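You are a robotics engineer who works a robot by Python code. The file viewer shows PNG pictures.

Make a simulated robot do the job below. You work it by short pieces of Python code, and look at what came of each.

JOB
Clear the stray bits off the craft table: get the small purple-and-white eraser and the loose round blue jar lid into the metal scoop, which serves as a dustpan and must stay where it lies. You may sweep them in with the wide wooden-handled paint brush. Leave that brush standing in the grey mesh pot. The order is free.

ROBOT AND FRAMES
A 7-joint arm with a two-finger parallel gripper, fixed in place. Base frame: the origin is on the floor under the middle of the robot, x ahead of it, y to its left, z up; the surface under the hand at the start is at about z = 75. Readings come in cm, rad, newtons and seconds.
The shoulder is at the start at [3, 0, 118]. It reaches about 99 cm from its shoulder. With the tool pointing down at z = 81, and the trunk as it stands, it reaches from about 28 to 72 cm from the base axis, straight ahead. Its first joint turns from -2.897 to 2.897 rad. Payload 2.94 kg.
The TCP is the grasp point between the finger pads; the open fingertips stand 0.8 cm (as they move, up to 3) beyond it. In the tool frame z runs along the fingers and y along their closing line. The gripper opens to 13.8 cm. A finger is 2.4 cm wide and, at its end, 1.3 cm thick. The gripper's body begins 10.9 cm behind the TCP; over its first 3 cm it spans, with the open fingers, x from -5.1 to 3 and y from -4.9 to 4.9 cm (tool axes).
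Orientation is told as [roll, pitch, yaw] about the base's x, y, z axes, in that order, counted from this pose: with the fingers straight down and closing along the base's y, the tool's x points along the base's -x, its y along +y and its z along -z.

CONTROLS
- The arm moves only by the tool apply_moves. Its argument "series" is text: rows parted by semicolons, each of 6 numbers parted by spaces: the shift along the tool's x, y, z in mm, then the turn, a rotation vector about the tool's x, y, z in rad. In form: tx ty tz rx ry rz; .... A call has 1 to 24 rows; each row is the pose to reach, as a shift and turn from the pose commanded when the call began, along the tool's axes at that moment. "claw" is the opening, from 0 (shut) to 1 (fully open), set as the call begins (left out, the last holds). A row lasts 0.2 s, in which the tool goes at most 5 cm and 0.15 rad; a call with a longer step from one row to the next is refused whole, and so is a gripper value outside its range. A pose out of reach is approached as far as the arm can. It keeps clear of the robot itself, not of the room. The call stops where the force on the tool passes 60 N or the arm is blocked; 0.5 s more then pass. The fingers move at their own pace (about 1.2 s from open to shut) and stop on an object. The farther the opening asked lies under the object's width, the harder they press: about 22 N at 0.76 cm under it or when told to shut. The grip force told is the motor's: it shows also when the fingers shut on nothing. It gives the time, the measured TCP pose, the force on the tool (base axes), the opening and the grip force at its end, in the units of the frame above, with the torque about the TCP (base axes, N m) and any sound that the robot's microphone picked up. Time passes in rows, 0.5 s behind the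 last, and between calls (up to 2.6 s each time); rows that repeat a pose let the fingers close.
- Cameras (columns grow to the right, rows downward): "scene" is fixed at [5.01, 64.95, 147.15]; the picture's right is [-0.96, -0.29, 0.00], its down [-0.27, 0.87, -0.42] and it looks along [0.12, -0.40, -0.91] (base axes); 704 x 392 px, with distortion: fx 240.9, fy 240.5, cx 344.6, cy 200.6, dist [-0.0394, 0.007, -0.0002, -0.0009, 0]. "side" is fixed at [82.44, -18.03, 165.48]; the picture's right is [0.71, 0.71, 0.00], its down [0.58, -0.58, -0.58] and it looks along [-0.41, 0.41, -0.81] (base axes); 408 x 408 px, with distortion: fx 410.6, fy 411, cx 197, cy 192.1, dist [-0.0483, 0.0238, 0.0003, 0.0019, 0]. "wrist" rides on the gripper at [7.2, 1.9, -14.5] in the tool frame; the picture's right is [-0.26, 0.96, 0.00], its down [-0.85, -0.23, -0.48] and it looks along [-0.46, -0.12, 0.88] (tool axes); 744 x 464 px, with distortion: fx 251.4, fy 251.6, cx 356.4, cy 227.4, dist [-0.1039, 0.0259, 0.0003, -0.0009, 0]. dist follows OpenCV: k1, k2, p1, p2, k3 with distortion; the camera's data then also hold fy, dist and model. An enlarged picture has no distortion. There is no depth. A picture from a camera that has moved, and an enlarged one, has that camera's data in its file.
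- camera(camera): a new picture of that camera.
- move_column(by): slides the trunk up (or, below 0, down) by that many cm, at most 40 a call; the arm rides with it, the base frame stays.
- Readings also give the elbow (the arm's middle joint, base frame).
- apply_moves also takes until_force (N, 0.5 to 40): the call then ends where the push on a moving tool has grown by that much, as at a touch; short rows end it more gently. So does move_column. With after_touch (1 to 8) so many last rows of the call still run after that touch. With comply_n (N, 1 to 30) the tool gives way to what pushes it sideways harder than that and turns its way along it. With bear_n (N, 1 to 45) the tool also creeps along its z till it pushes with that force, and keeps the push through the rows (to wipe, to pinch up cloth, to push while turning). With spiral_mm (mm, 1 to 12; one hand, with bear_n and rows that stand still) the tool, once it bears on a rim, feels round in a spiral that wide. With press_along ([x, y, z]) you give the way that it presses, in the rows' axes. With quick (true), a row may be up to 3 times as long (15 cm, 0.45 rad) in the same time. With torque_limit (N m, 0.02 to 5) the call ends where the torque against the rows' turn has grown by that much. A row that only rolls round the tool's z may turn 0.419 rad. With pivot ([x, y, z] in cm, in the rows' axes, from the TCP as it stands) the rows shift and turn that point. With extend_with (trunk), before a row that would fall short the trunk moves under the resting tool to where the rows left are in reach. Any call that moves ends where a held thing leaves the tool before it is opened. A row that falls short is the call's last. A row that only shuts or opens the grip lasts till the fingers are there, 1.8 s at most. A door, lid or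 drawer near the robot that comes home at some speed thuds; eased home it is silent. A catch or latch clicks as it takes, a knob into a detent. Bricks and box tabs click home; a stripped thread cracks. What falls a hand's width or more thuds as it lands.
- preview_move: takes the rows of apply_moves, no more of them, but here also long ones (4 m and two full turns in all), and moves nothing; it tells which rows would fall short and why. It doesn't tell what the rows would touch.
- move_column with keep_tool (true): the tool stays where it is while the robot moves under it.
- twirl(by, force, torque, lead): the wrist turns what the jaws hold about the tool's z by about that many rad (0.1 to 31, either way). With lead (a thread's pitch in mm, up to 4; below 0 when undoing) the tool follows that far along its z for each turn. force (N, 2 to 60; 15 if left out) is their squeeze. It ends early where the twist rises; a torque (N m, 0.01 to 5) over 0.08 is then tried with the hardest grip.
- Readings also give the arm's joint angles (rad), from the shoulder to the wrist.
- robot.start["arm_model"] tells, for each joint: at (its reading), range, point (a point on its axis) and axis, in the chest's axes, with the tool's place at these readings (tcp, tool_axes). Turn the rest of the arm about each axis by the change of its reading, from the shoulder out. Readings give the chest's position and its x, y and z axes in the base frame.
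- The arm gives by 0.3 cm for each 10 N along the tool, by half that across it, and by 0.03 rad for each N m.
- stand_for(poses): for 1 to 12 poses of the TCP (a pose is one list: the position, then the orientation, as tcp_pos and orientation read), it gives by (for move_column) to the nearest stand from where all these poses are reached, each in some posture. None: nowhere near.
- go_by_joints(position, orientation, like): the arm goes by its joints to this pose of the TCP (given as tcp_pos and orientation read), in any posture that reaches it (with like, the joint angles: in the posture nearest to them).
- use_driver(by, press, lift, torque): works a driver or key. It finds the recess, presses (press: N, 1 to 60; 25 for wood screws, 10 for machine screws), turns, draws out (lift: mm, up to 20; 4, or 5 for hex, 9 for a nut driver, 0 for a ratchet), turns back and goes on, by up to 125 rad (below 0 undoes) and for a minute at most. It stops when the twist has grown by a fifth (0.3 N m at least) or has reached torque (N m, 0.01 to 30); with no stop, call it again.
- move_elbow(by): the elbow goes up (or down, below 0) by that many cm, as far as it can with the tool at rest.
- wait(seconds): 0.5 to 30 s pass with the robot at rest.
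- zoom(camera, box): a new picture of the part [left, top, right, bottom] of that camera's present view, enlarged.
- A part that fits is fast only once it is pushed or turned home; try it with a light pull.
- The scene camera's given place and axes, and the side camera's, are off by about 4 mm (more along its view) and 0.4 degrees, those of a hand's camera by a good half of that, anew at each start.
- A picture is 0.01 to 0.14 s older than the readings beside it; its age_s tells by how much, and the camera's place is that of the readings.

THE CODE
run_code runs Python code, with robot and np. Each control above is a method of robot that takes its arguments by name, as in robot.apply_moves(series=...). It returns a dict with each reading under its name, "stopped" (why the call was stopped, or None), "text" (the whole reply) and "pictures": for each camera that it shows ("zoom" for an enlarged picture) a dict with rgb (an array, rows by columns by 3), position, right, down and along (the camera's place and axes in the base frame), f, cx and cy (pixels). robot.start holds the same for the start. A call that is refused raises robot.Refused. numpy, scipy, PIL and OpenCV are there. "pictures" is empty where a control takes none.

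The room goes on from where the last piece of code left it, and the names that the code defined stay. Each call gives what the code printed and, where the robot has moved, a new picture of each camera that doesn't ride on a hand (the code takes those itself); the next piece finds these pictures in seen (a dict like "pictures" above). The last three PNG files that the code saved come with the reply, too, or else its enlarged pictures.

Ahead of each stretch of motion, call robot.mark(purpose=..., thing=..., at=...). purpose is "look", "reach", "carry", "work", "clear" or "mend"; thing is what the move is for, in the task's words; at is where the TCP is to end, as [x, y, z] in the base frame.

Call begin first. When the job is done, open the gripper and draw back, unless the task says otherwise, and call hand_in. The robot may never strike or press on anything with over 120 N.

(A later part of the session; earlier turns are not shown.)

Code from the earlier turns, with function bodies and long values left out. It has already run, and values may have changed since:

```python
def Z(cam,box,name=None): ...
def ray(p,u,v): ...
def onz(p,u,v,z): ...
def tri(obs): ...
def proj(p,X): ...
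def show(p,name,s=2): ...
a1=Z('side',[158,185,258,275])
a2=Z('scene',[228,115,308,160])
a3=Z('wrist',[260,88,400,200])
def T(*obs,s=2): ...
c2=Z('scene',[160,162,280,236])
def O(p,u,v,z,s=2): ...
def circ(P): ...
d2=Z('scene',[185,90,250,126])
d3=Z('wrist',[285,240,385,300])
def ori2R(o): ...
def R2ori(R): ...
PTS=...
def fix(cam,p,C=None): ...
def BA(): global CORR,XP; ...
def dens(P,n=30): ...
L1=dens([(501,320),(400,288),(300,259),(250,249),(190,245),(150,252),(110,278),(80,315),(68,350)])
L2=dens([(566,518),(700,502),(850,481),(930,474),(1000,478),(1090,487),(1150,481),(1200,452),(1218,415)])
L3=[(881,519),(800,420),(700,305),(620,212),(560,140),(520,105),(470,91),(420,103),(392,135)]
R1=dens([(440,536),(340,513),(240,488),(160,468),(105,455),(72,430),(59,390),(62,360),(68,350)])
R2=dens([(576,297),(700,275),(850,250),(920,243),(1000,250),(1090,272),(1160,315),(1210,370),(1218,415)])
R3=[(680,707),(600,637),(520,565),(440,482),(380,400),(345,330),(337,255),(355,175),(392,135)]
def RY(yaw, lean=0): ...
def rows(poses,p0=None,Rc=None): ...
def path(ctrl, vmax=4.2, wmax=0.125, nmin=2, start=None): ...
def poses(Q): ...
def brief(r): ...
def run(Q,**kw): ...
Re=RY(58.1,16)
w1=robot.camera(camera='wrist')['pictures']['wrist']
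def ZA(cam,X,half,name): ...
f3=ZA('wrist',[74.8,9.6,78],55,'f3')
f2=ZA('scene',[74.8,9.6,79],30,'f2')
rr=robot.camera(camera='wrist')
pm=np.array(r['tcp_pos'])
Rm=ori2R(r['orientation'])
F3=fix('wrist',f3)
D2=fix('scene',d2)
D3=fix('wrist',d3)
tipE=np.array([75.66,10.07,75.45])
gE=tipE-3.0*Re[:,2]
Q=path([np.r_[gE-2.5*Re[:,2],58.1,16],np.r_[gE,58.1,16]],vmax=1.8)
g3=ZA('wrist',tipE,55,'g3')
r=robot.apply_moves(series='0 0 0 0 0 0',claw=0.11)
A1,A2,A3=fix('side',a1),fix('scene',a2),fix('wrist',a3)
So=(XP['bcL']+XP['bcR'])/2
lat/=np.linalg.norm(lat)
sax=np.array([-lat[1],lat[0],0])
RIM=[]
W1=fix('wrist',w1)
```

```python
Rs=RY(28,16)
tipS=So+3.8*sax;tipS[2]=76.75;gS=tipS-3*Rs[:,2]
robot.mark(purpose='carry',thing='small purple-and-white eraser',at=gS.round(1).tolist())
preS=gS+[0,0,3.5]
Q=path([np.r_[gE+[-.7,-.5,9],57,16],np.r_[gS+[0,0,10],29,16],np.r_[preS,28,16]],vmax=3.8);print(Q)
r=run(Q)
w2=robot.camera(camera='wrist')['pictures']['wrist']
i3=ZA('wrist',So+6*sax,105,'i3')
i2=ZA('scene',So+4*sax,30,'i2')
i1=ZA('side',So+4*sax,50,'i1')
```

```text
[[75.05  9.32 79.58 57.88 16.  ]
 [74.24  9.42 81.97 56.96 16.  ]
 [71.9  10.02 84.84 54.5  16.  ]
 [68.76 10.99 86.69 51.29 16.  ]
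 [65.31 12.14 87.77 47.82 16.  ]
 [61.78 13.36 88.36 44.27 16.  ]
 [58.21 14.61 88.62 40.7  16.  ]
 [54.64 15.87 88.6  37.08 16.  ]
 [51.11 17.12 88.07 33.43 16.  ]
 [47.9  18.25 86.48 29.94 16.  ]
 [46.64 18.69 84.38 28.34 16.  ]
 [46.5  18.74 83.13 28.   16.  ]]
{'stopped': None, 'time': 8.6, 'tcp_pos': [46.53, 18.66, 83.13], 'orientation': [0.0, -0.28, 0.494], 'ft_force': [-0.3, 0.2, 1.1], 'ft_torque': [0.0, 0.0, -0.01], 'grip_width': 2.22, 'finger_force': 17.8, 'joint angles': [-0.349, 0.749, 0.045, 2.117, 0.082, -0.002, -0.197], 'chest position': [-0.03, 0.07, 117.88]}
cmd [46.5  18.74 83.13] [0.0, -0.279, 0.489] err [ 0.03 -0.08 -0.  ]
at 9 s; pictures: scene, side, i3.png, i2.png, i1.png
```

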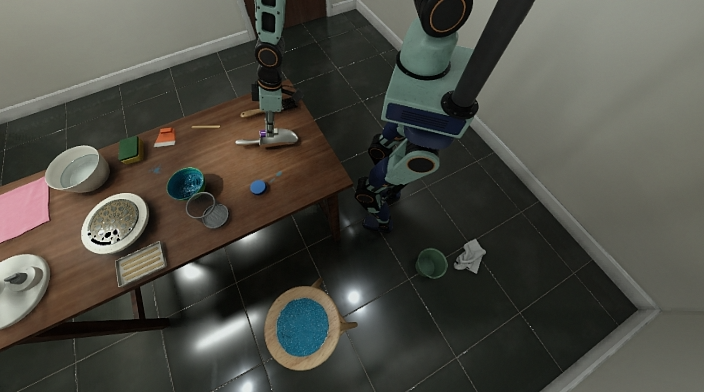

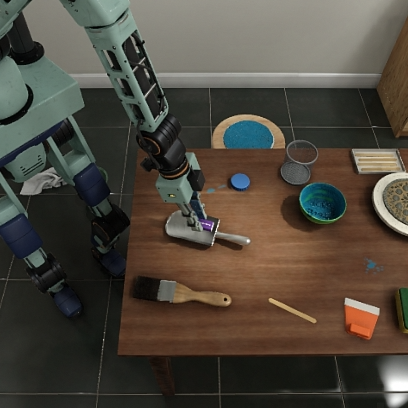

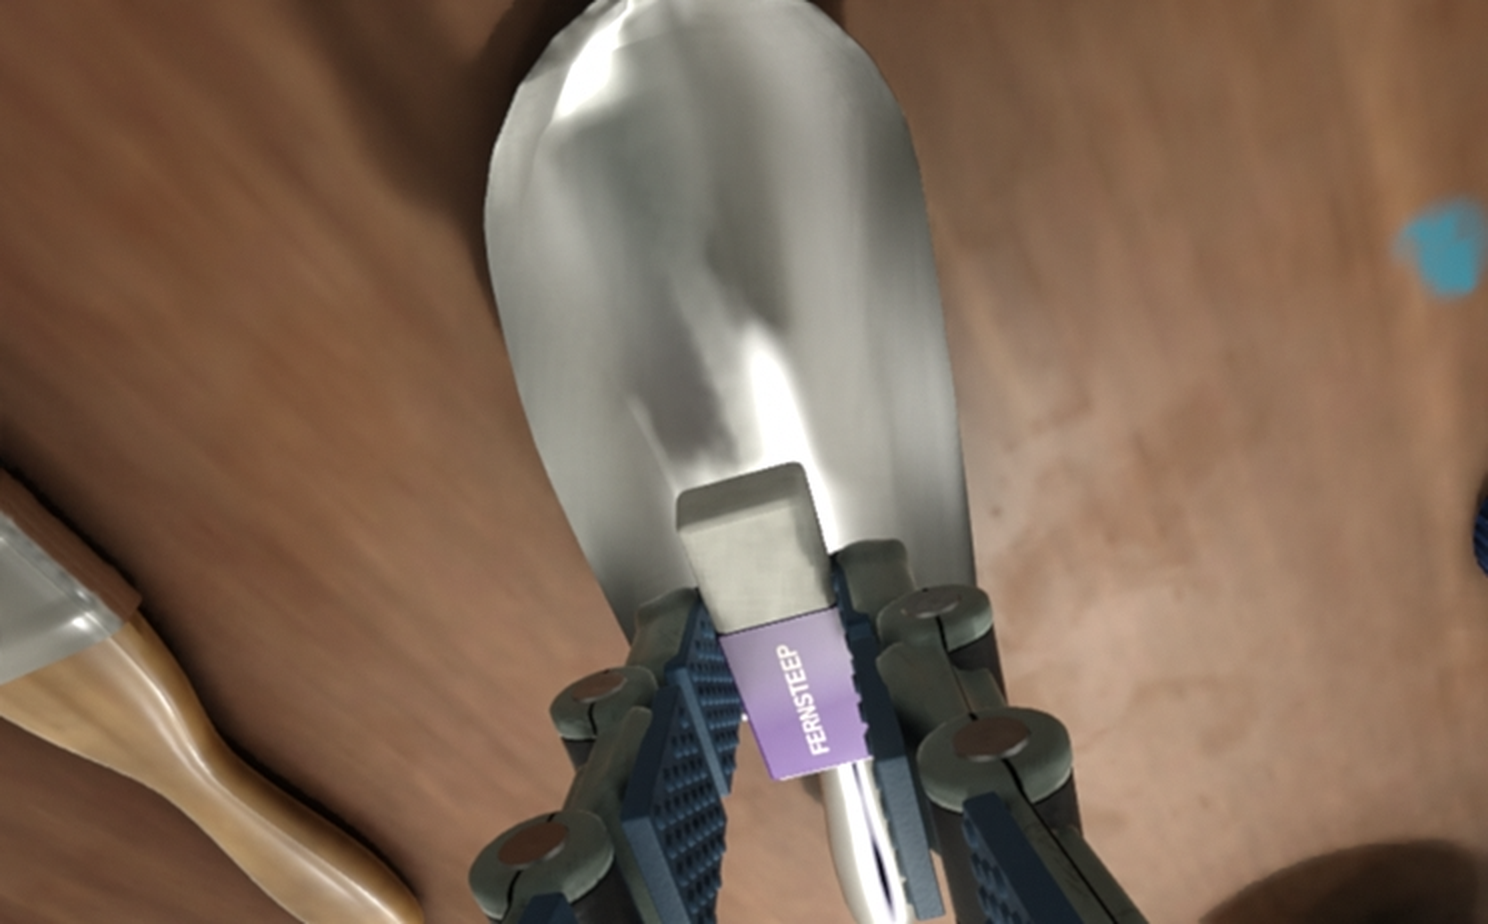

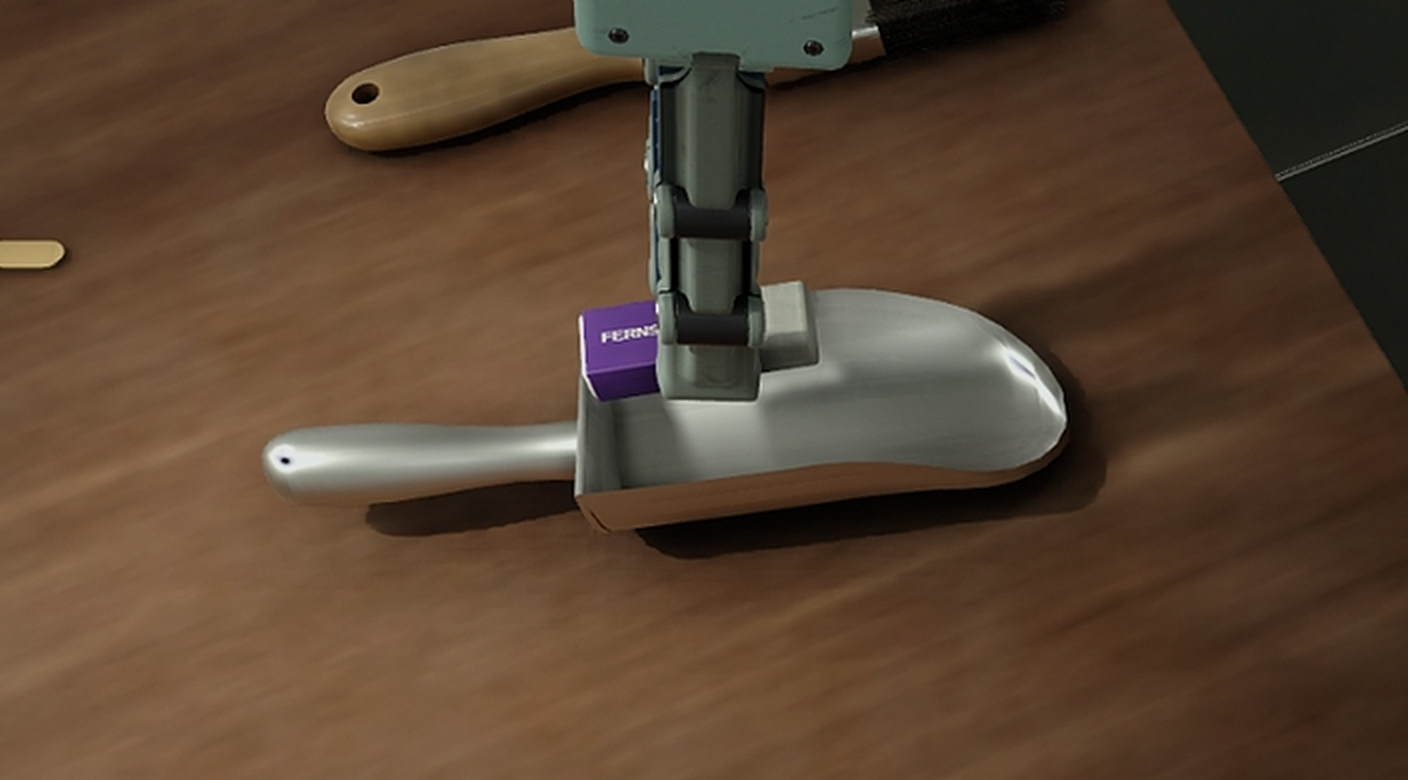

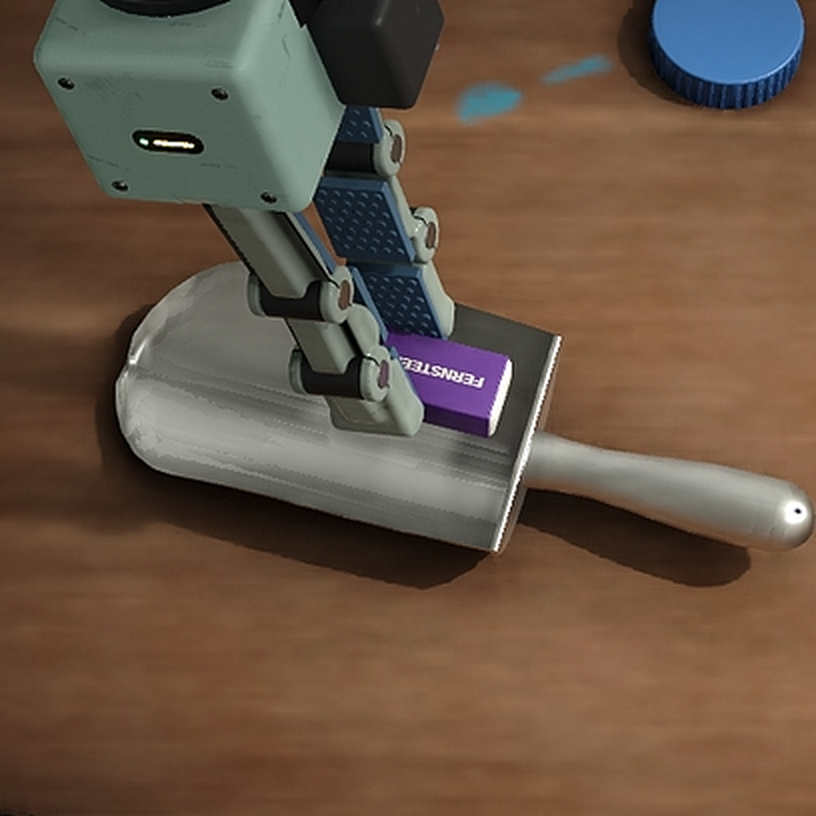

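```python
I1,I2,I3=fix('side',i1),fix('scene',i2),fix('wrist',i3)
def sl(X): return np.array([(X-So)@sax,(X-So)@lat,X[2]])
for o in ([(I1,505,357),(I2,587,372),(I3,868,757)],[(I1,490,404),(I2,581,312),(I3,775,779)]):
    X,e=T(*o);print(sl(X),e)
print(np.round(2*proj(I3,np.array(RIM))))
print('rim',sl(O(I3,970,540,78.9)),sl(O(I3,950,380,78.95)),sl(O(I3,620,620,77.55)),sl(O(I3,535,440,77.55)))
```

```text
[ 1.04  0.99 80.94] [0.11, 0.14, 0.16]
[ 1.06 -0.86 81.13] [0.13, 0.11, 0.19]
[[985. 692.]
 [979. 590.]
 [967. 449.]
 [946. 302.]
 [920. 164.]
 [891.  81.]
 [830.  12.]
 [745. -27.]
 [671. -23.]
 [675. 723.]
 [632. 645.]
 [584. 554.]
 [535. 439.]
 [499. 307.]
 [487. 194.]
 [517.  88.]
 [593.  -1.]
 [669. -26.]]
rim [ 3.94  3.63 78.9 ] [ 7.18  3.69 78.95] [ 3.2  -3.61 77.55] [ 7.48 -3.63 77.55]
at 9 s; pictures: none, as the robot has not moved
```

```python
tipS=So+3.55*sax;tipS[2]=76.55;gS=tipS-3*Rs[:,2]
robot.mark(purpose='carry',thing='small purple-and-white eraser',at=gS.round(1).tolist())
Q=path([np.r_[gS,28,16]],vmax=0.6);print(len(Q))
r=run(Q,until_force=2.0)
j3=ZA('wrist',So+6*sax,115,'j3')
j2=ZA('scene',So+4*sax,30,'j2')
j1=ZA('side',So+4*sax,50,'j1')
```

```text
9
{'stopped': None, 'time': 10.9, 'tcp_pos': [46.87, 18.71, 79.4], 'orientation': [0.0, -0.279, 0.485], 'ft_force': [-0.1, -1.2, -0.4], 'ft_torque': [-0.01, -0.01, -0.01], 'grip_width': 2.22, 'finger_force': 17.3, 'joint angles': [-0.347, 0.853, 0.047, 2.075, 0.082, -0.065, -0.195], 'chest position': [-0.01, 0.07, 117.87]}
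cmd [46.72 18.86 79.43] [0.0, -0.279, 0.489] err [ 0.15 -0.15 -0.03]
at 11 s; pictures: scene, side, j3.png, j2.png, j1.png
```

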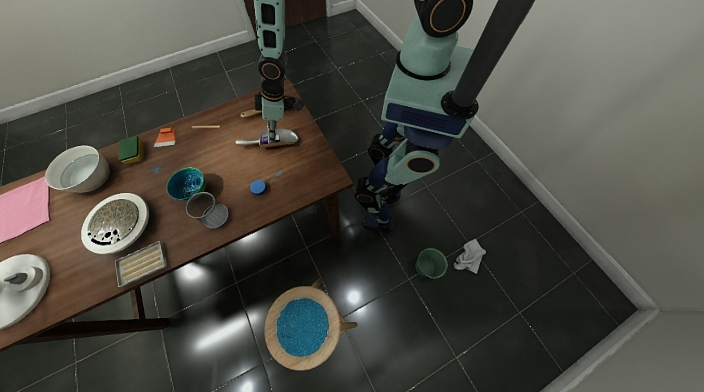

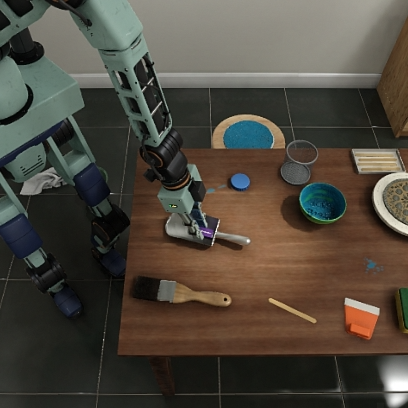

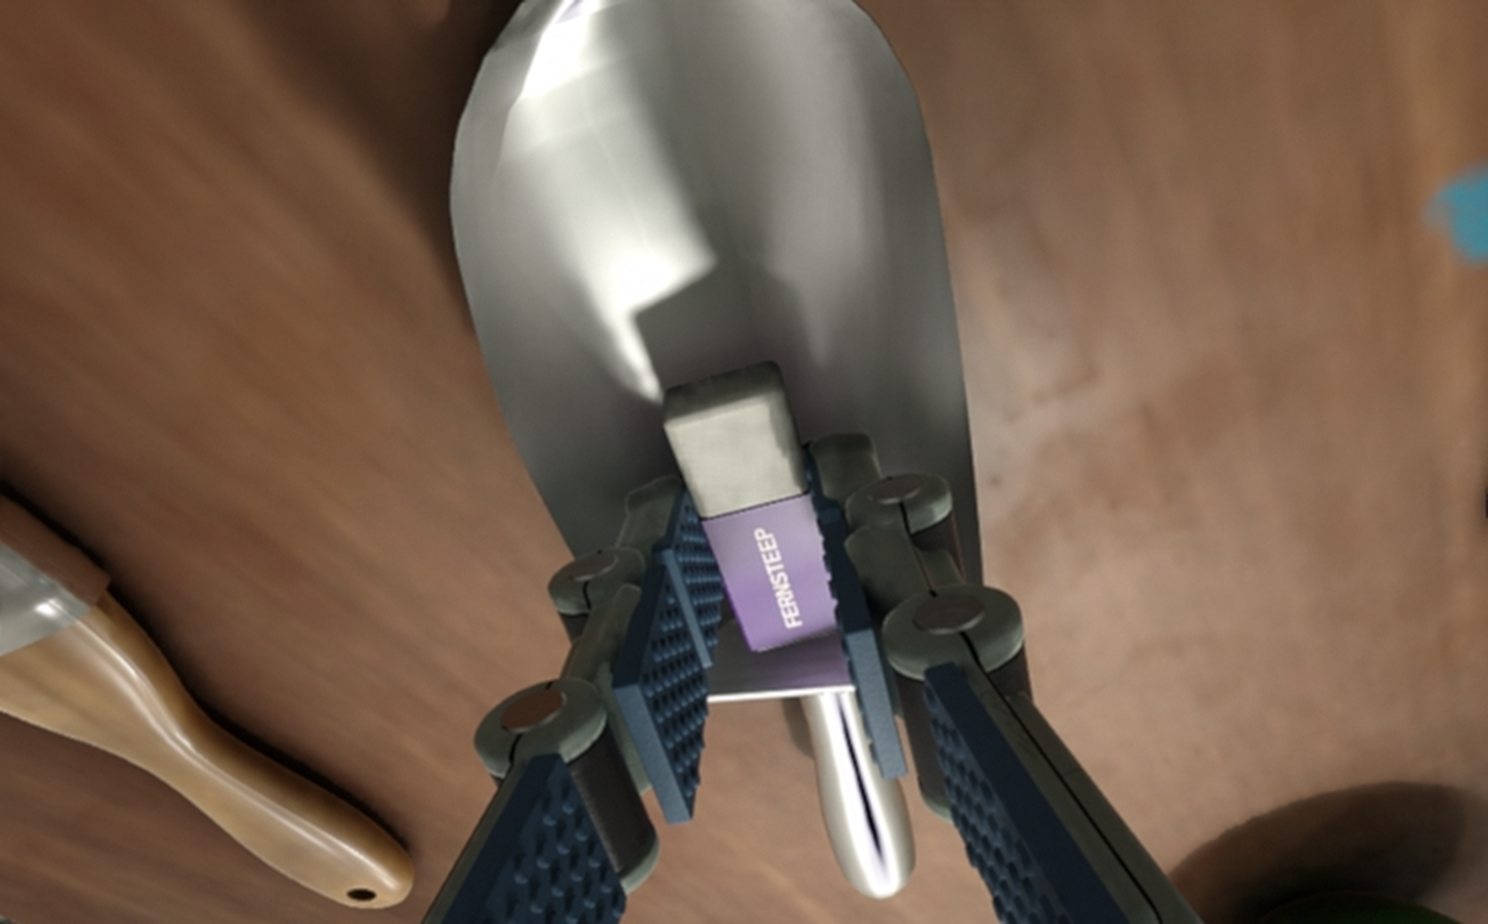

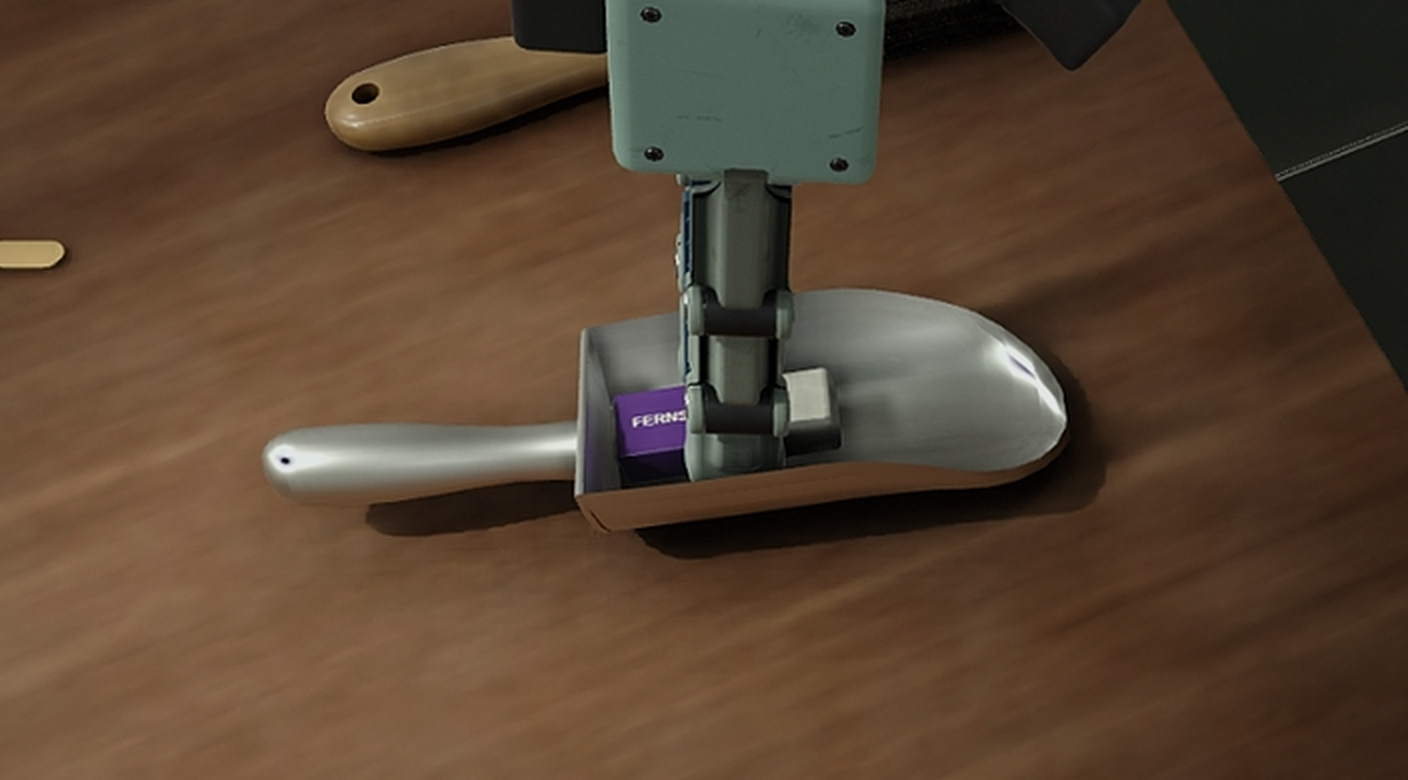

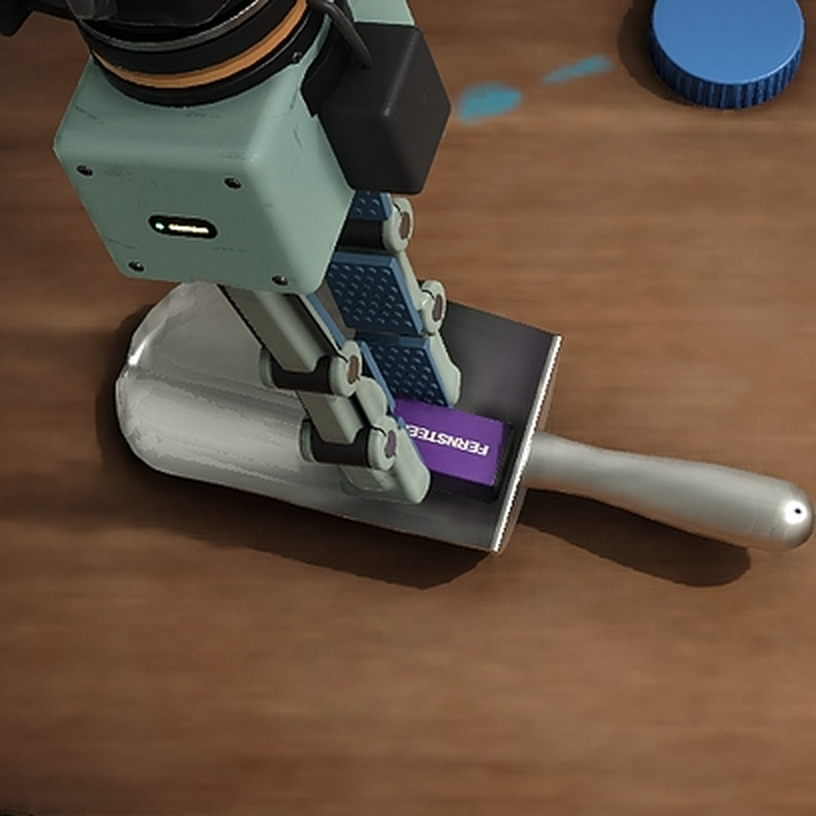

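```python
up=gS-4.0*Rs[:,2]
robot.mark(purpose='clear',thing='small purple-and-white eraser',at=up.round(1).tolist())
r=robot.apply_moves(series='0 0 0 0 0 0',claw=0.21);brief(r)
r=run(path([np.r_[up,28,16]],vmax=2.5))
k2=ZA('scene',So+4*sax,30,'k2')
k3=ZA('wrist',So+6*sax,115,'k3')
gL=np.array([XP['lid'][0],XP['lid'][1]+0.08,78.25]);preL=gL+[0,0,4]
Q=path([np.r_[up+[-.7,1,5],36,12],np.r_[preL+[0,0,5],76,0],np.r_[preL,80,0]]);print(Q)
print(robot.preview_move(series=rows(poses(Q)))['text'])
```

```text
{'stopped': None, 'time': 11.6, 'tcp_pos': [46.85, 18.67, 79.46], 'orientation': [0.0, -0.279, 0.485], 'ft_force': [0.4, 0.2, 0.0], 'ft_torque': [0.0, -0.01, 0.02], 'grip_width': 2.92, 'finger_force': 0.0, 'joint angles': [-0.349, 0.853, 0.047, 2.075, 0.084, -0.065, -0.194], 'chest position': [-0.02, 0.07, 117.87]}
{'stopped': None, 'time': 12.9, 'tcp_pos': [45.73, 18.22, 83.31], 'orientation': [0.0, -0.279, 0.485], 'ft_force': [0.9, -1.1, 0.6], 'ft_torque': [0.01, -0.01, 0.04], 'grip_width': 2.92, 'finger_force': 0.1, 'joint angles': [-0.349, 0.737, 0.045, 2.145, 0.084, -0.019, -0.19], 'chest position': [-0.01, 0.07, 117.87]}
cmd [45.74 18.34 83.28] [0.0, -0.279, 0.489] err [-0.01 -0.12  0.03]
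[[45.57 18.7  84.4  30.09 15.01]
 [45.29 19.86 85.92 34.36 13.23]
 [44.94 22.19 87.17 40.87 10.84]
 [44.63 24.93 87.71 47.45  8.65]
 [44.36 27.94 87.8  54.07  6.58]
 [44.12 31.06 87.57 60.72  4.6 ]
 [43.88 34.05 86.95 67.39  2.71]
 [43.66 36.78 85.57 74.11  0.99]
 [43.55 38.16 83.59 78.53  0.12]
 [43.54 38.35 82.25 80.    0.  ]]
every row is in reach
at 13 s; pictures: scene, side, k2.png, k3.png
```

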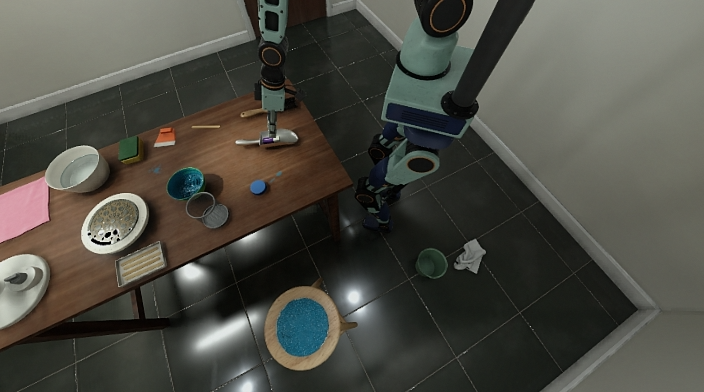

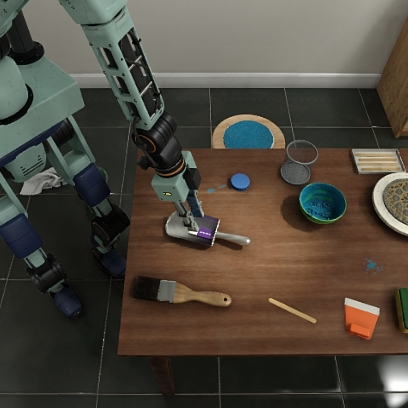

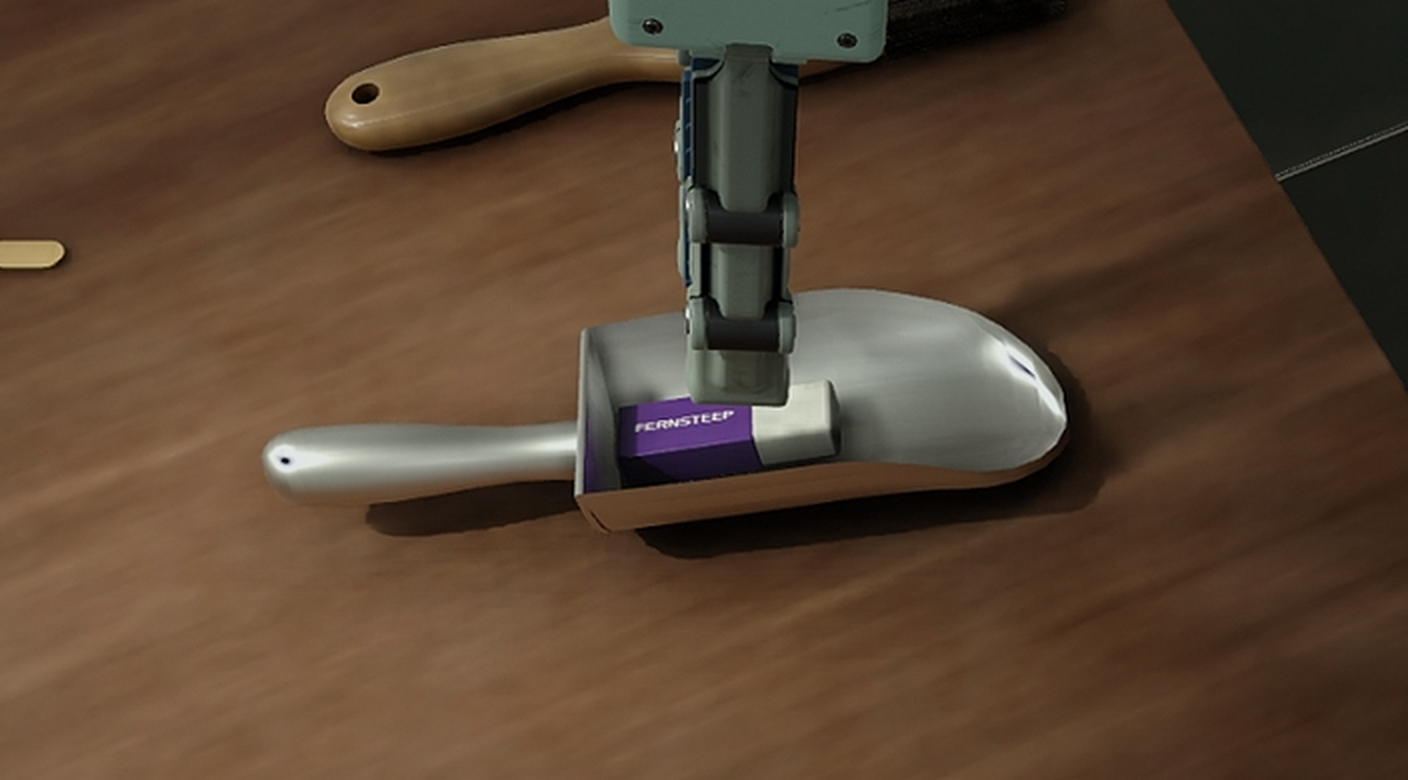

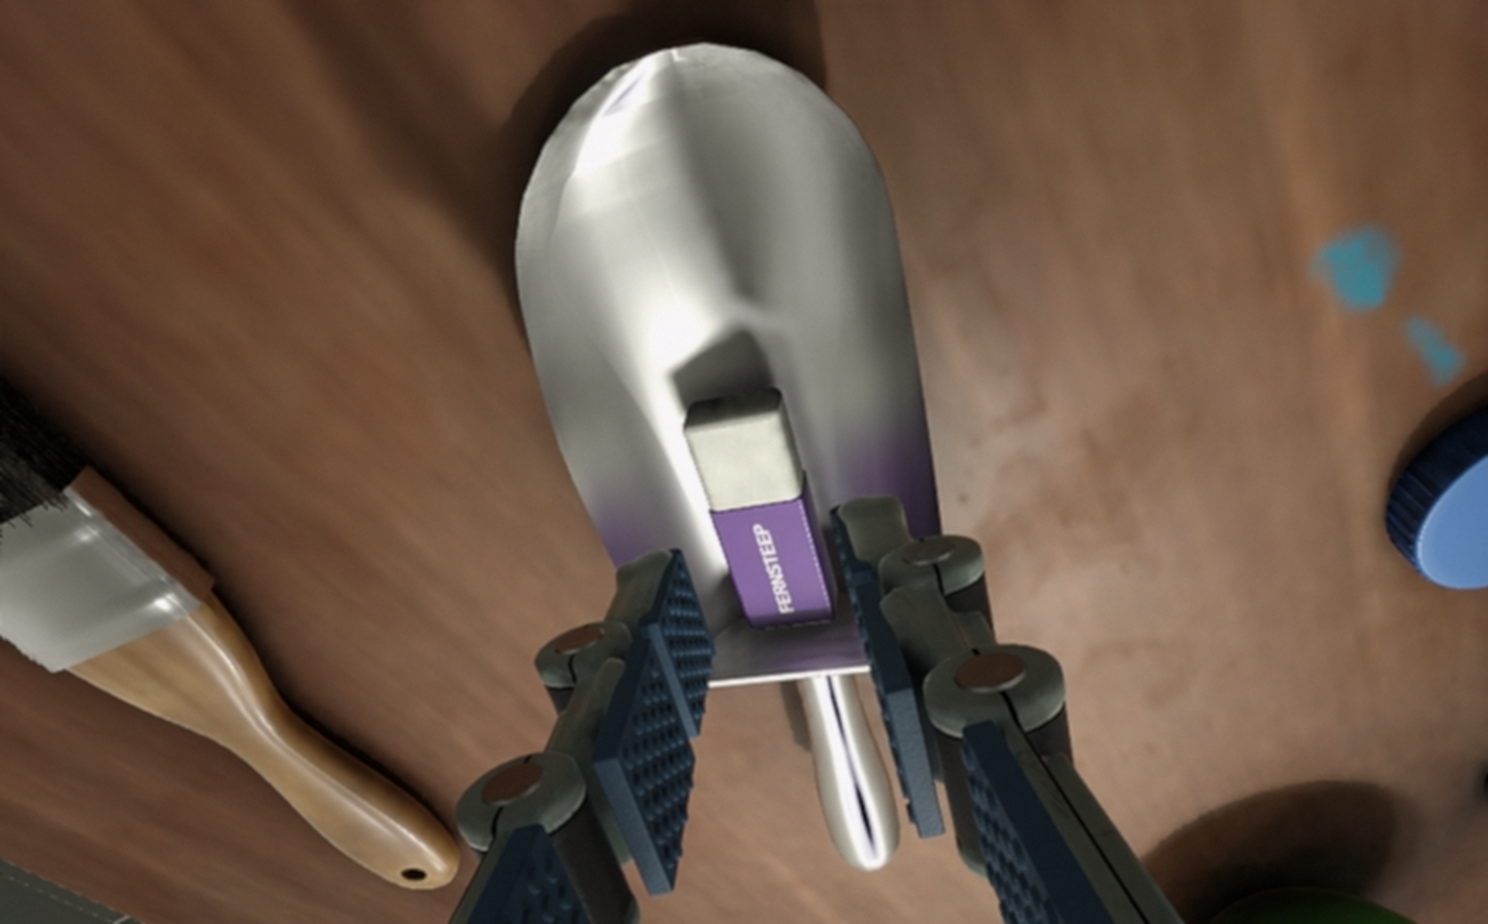

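```python
robot.mark(purpose='reach',thing='loose round blue jar lid',at=gL.round(1).tolist())
r=run(Q,claw=0.53)
l3=ZA('wrist',XP['lid']+[0,0,1],70,'l3')
l2=ZA('scene',So+4*sax,30,'l2')
l1=ZA('side',So+4*sax,50,'l1')
```

```text
{'stopped': None, 'time': 15.4, 'tcp_pos': [43.36, 38.22, 82.27], 'orientation': [-0.005, 0.003, 1.402], 'ft_force': [-0.1, 1.0, 0.0], 'ft_torque': [0.03, -0.03, 0.01], 'grip_width': 7.33, 'finger_force': 0.1, 'joint angles': [-0.648, 0.984, 0.164, 1.515, -0.229, 0.66, -0.48], 'chest position': [-0.02, 0.07, 117.88]}
cmd [43.54 38.35 82.25] [0.0, 0.0, 1.396] err [-0.18 -0.13  0.02]
at 15 s; pictures: scene, side, l3.png, l2.png, l1.png
```

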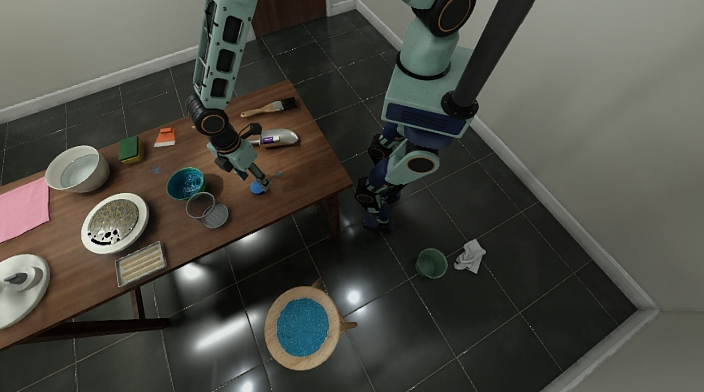

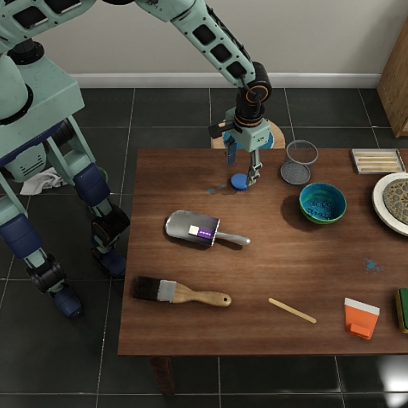

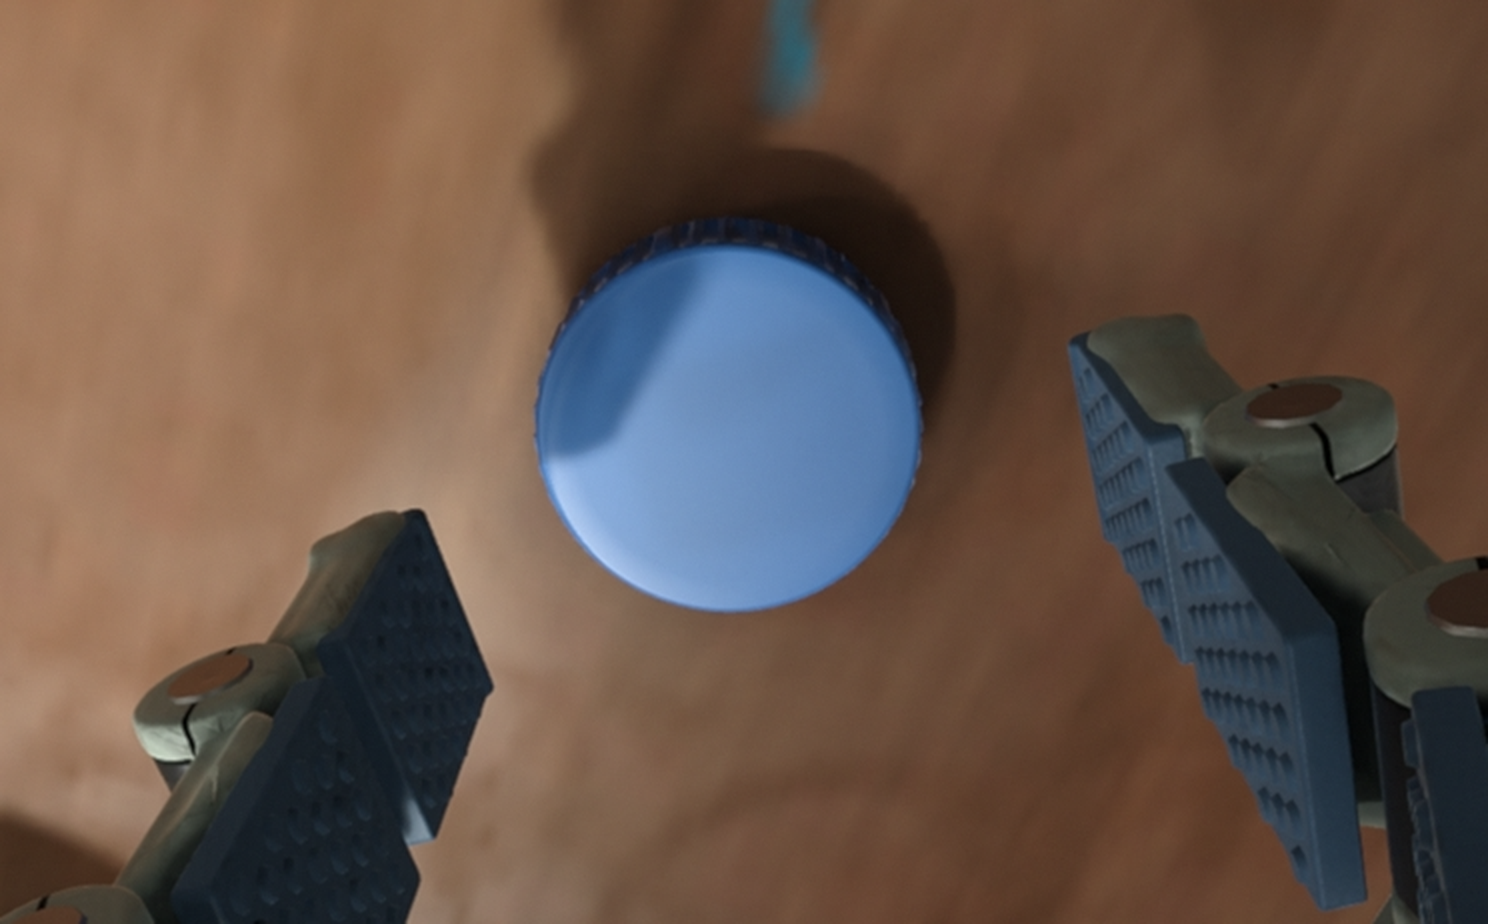

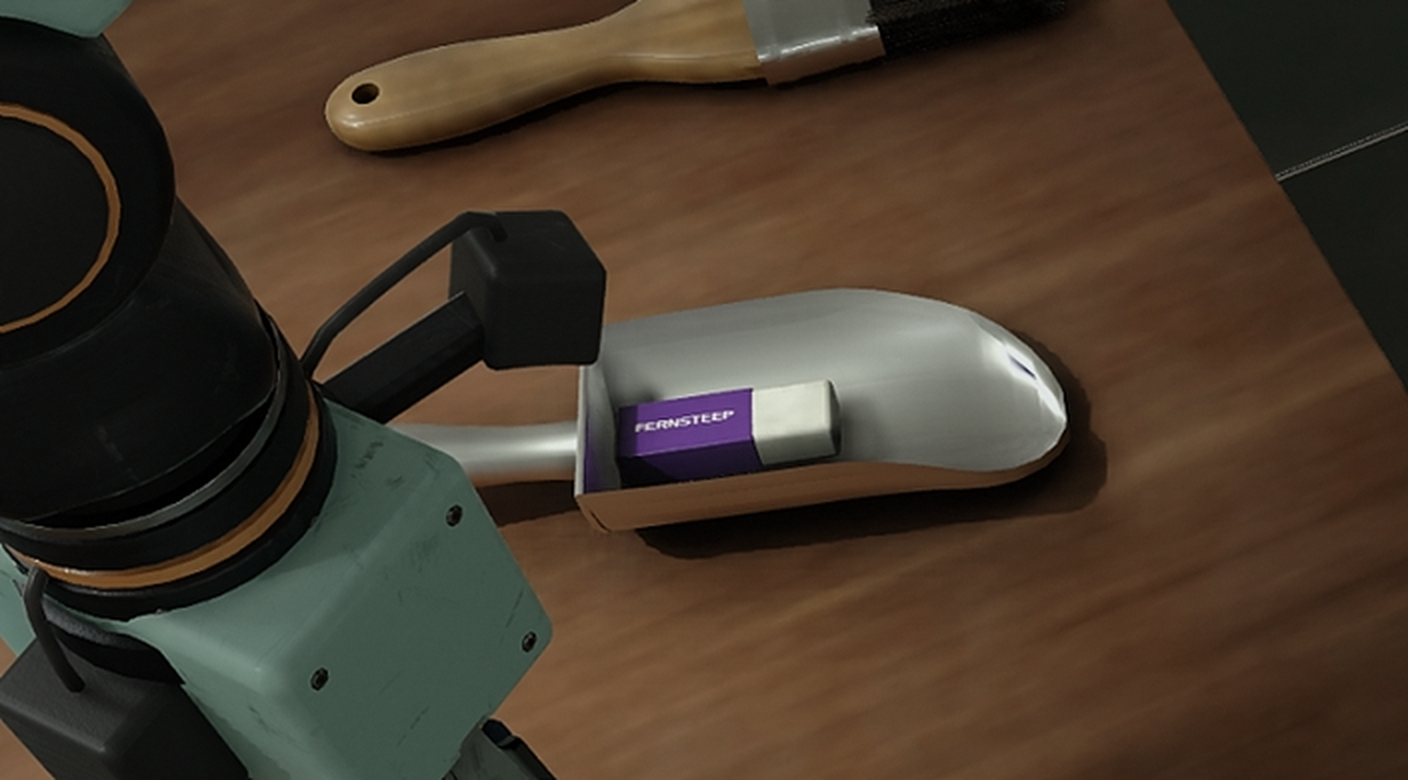

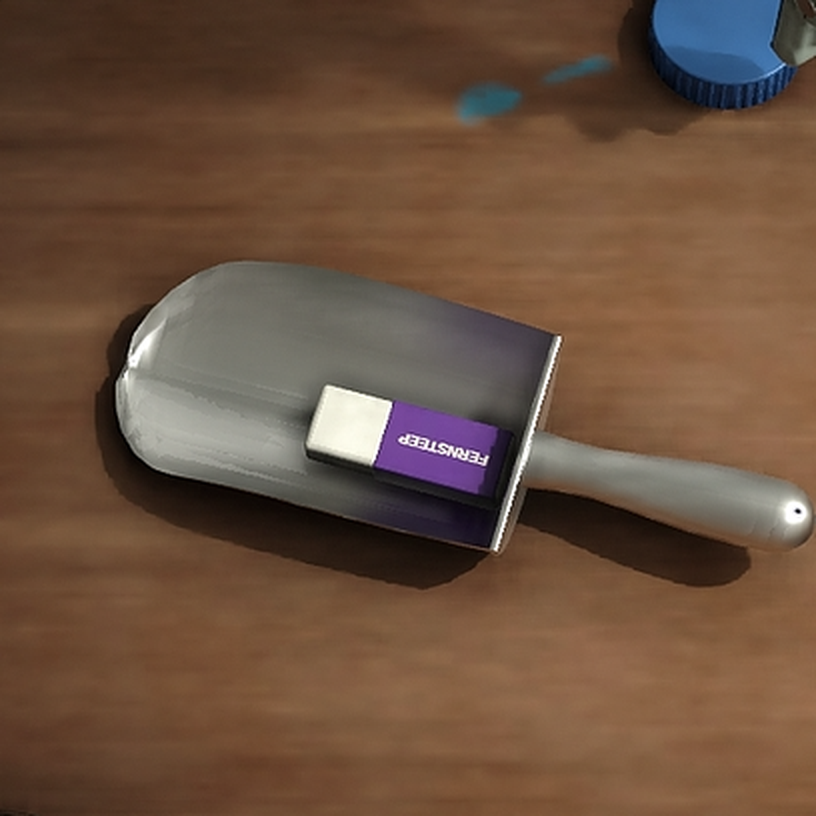

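```python
L3p=fix('wrist',l3);K3=fix('wrist',k3);L2p=fix('scene',l2);L1p=fix('side',l1)
for z in (76.3,76.45):
    print(circ([O(L3p,u,v,z) for u,v in[(538,425),(728,244),(919,425),(735,612),(590,552),(866,562)]]))
for o in ([(L1p,391,402),(L2p,753,438),(K3,799,498)],[(L1p,377,464),(L2p,751,389),(K3,711,512)],[(L1p,511,433),(L2p,623,457),(K3,829,621)],[(L1p,497,498),(L2p,620,408),(K3,751,627)],[(L1p,326,386),(L2p,831,428),(K3,780,411)]):
    X,e=T(*o);print(sl(X),e)
print(sl(T((L2p,764,466),(K3,804,472))[0]))
print('paint',T((fix('wrist',k3),1358,268),(A1,433,86),(fix('scene',c2),1330,127)))
```

```text
(array([43.85, 38.19]), np.float64(5.068752478925944))
(array([43.83, 38.15]), np.float64(5.031172768720163))
[ 4.47  0.83 77.06] [0.08, 0.07, 0.07]
[ 4.4  -1.23 76.68] [0.04, 0.03, 0.05]
[ 0.72  0.78 77.07] [0.05, 0.11, 0.13]
[ 0.63 -1.29 76.6 ] [0.09, 0.02, 0.08]
[ 6.61  0.88 76.97] [0.06, 0.02, 0.07]
[ 4.42  1.03 76.01]
paint (array([39.57, 30.89, 74.99]), [0.11, 0.1, 0.03])
at 15 s; pictures: none, as the robot has not moved
```

```python
gL=np.array([43.93,38.29,78.43])
robot.mark(purpose='reach',thing='loose round blue jar lid',at=gL.round(1).tolist())
r=run(path([np.r_[gL+[0,0,2],80,0],np.r_[gL,80,0]],vmax=1.8))
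if r['stopped'] is None and np.linalg.norm(r['ft_force'])<3:
    r=robot.apply_moves(series='0 0 0 0 0 0',claw=0.325);brief(r)
m3=ZA('wrist',XP['lid'],70,'m3')
m1=ZA('side',XP['lid'],36,'m1')
```

```text
{'stopped': None, 'time': 16.9, 'tcp_pos': [43.91, 38.28, 78.44], 'orientation': [0.002, 0.003, 1.397], 'ft_force': [-0.8, 0.1, -0.2], 'ft_torque': [0.03, 0.04, 0.01], 'grip_width': 7.33, 'finger_force': 0.1, 'joint angles': [-0.648, 1.073, 0.155, 1.464, -0.237, 0.623, -0.482], 'chest position': [-0.03, 0.07, 117.87]}
cmd [43.93 38.29 78.43] [0.0, 0.0, 1.396] err [-0.02 -0.01  0.01]
{'stopped': None, 'time': 18.0, 'tcp_pos': [43.91, 38.29, 78.43], 'orientation': [0.0, 0.003, 1.397], 'ft_force': [0.2, -0.2, 0.0], 'ft_torque': [0.01, -0.01, -0.01], 'grip_width': 5.04, 'finger_force': 12.6, 'joint angles': [-0.649, 1.073, 0.154, 1.464, -0.237, 0.623, -0.482], 'chest position': [-0.02, 0.07, 117.87]}
at 18 s; pictures: scene, side, m3.png, m1.png
```

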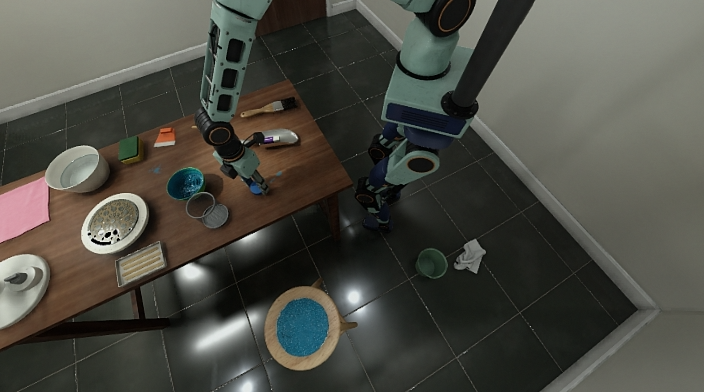

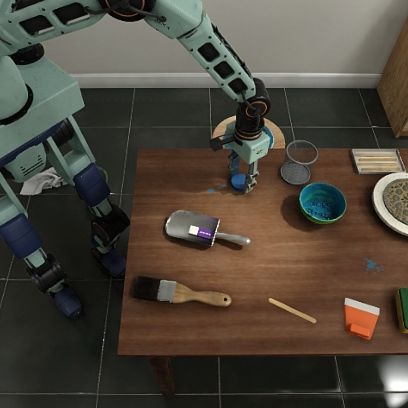

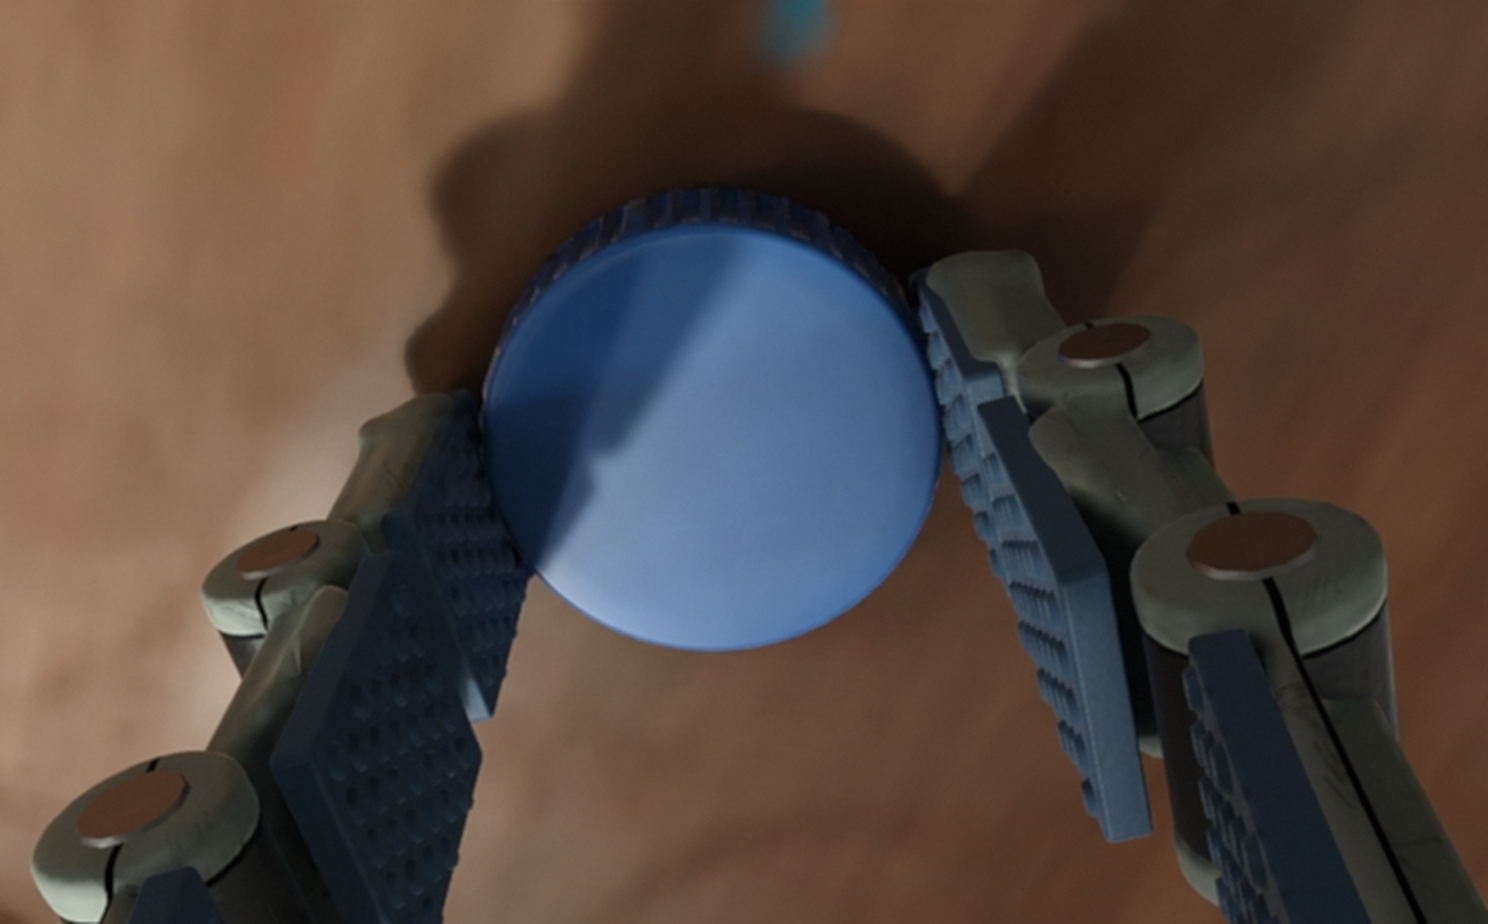

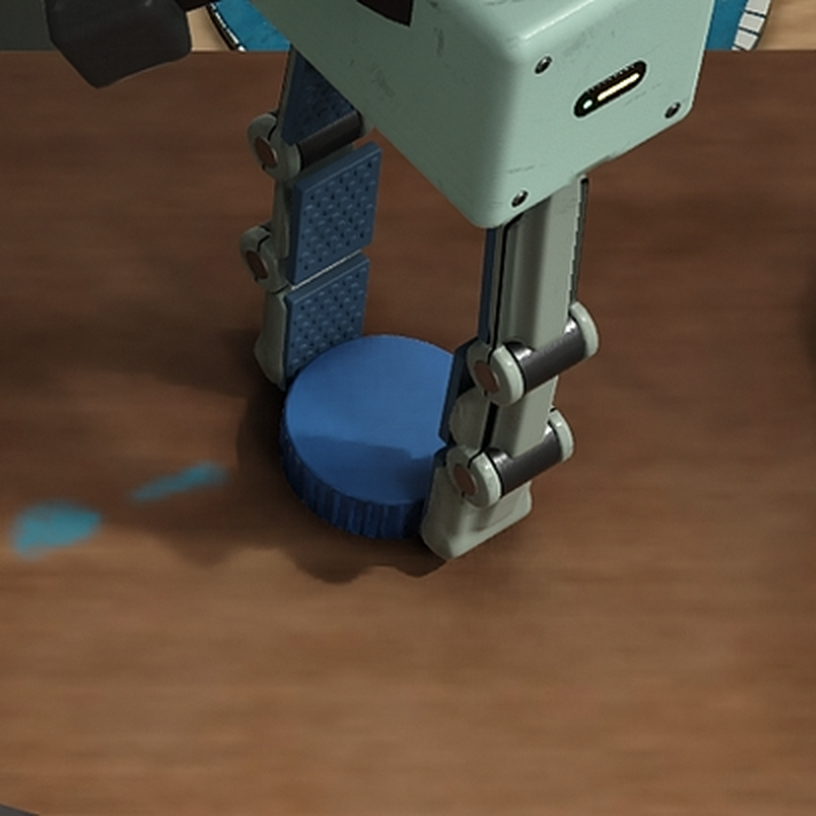

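```python
pL=So+9.4*sax+0.1*lat;pL[2]=79.9
robot.mark(purpose='carry',thing='loose round blue jar lid',at=pL.round(1).tolist())
Q=path([np.r_[gL+[0,0,8],82,0],np.r_[pL+[0,0,8],116,0],np.r_[pL+[0,0,2.3],118,0]],vmax=3.6);print(Q)
r=run(Q)
n3=ZA('wrist',So+7*sax,105,'n3')
n2=ZA('scene',So+4*sax,30,'n2')
n1=ZA('side',So+6*sax,45,'n1')
```

```text
[[ 43.93  38.24  79.51  80.35   0.  ]
 [ 43.89  37.76  81.61  81.62   0.  ]
 [ 43.75  35.97  84.28  85.06   0.  ]
 [ 43.53  33.23  85.97  89.73   0.  ]
 [ 43.29  30.12  86.84  94.77   0.  ]
 [ 43.04  26.9   87.2   99.84   0.  ]
 [ 42.79  23.67  87.21 104.98   0.  ]
 [ 42.54  20.48  86.72 110.23   0.  ]
 [ 42.32  17.68  85.17 115.22   0.  ]
 [ 42.24  16.7   83.27 117.45   0.  ]
 [ 42.23  16.59  82.2  118.     0.  ]]
{'stopped': None, 'time': 20.7, 'tcp_pos': [42.34, 16.54, 82.31], 'orientation': [-0.002, 0.001, 2.062], 'ft_force': [0.2, -0.2, 0.7], 'ft_torque': [0.01, 0.0, 0.02], 'grip_width': 5.04, 'finger_force': 12.9, 'joint angles': [-0.188, 0.792, 0.248, 2.026, -0.49, 0.379, -1.237], 'chest position': [-0.04, 0.07, 117.88]}
cmd [42.23 16.59 82.2 ] [0.0, 0.0, 2.059] err [ 0.11 -0.05  0.11]
at 21 s; pictures: scene, side, n3.png, n2.png, n1.png
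```

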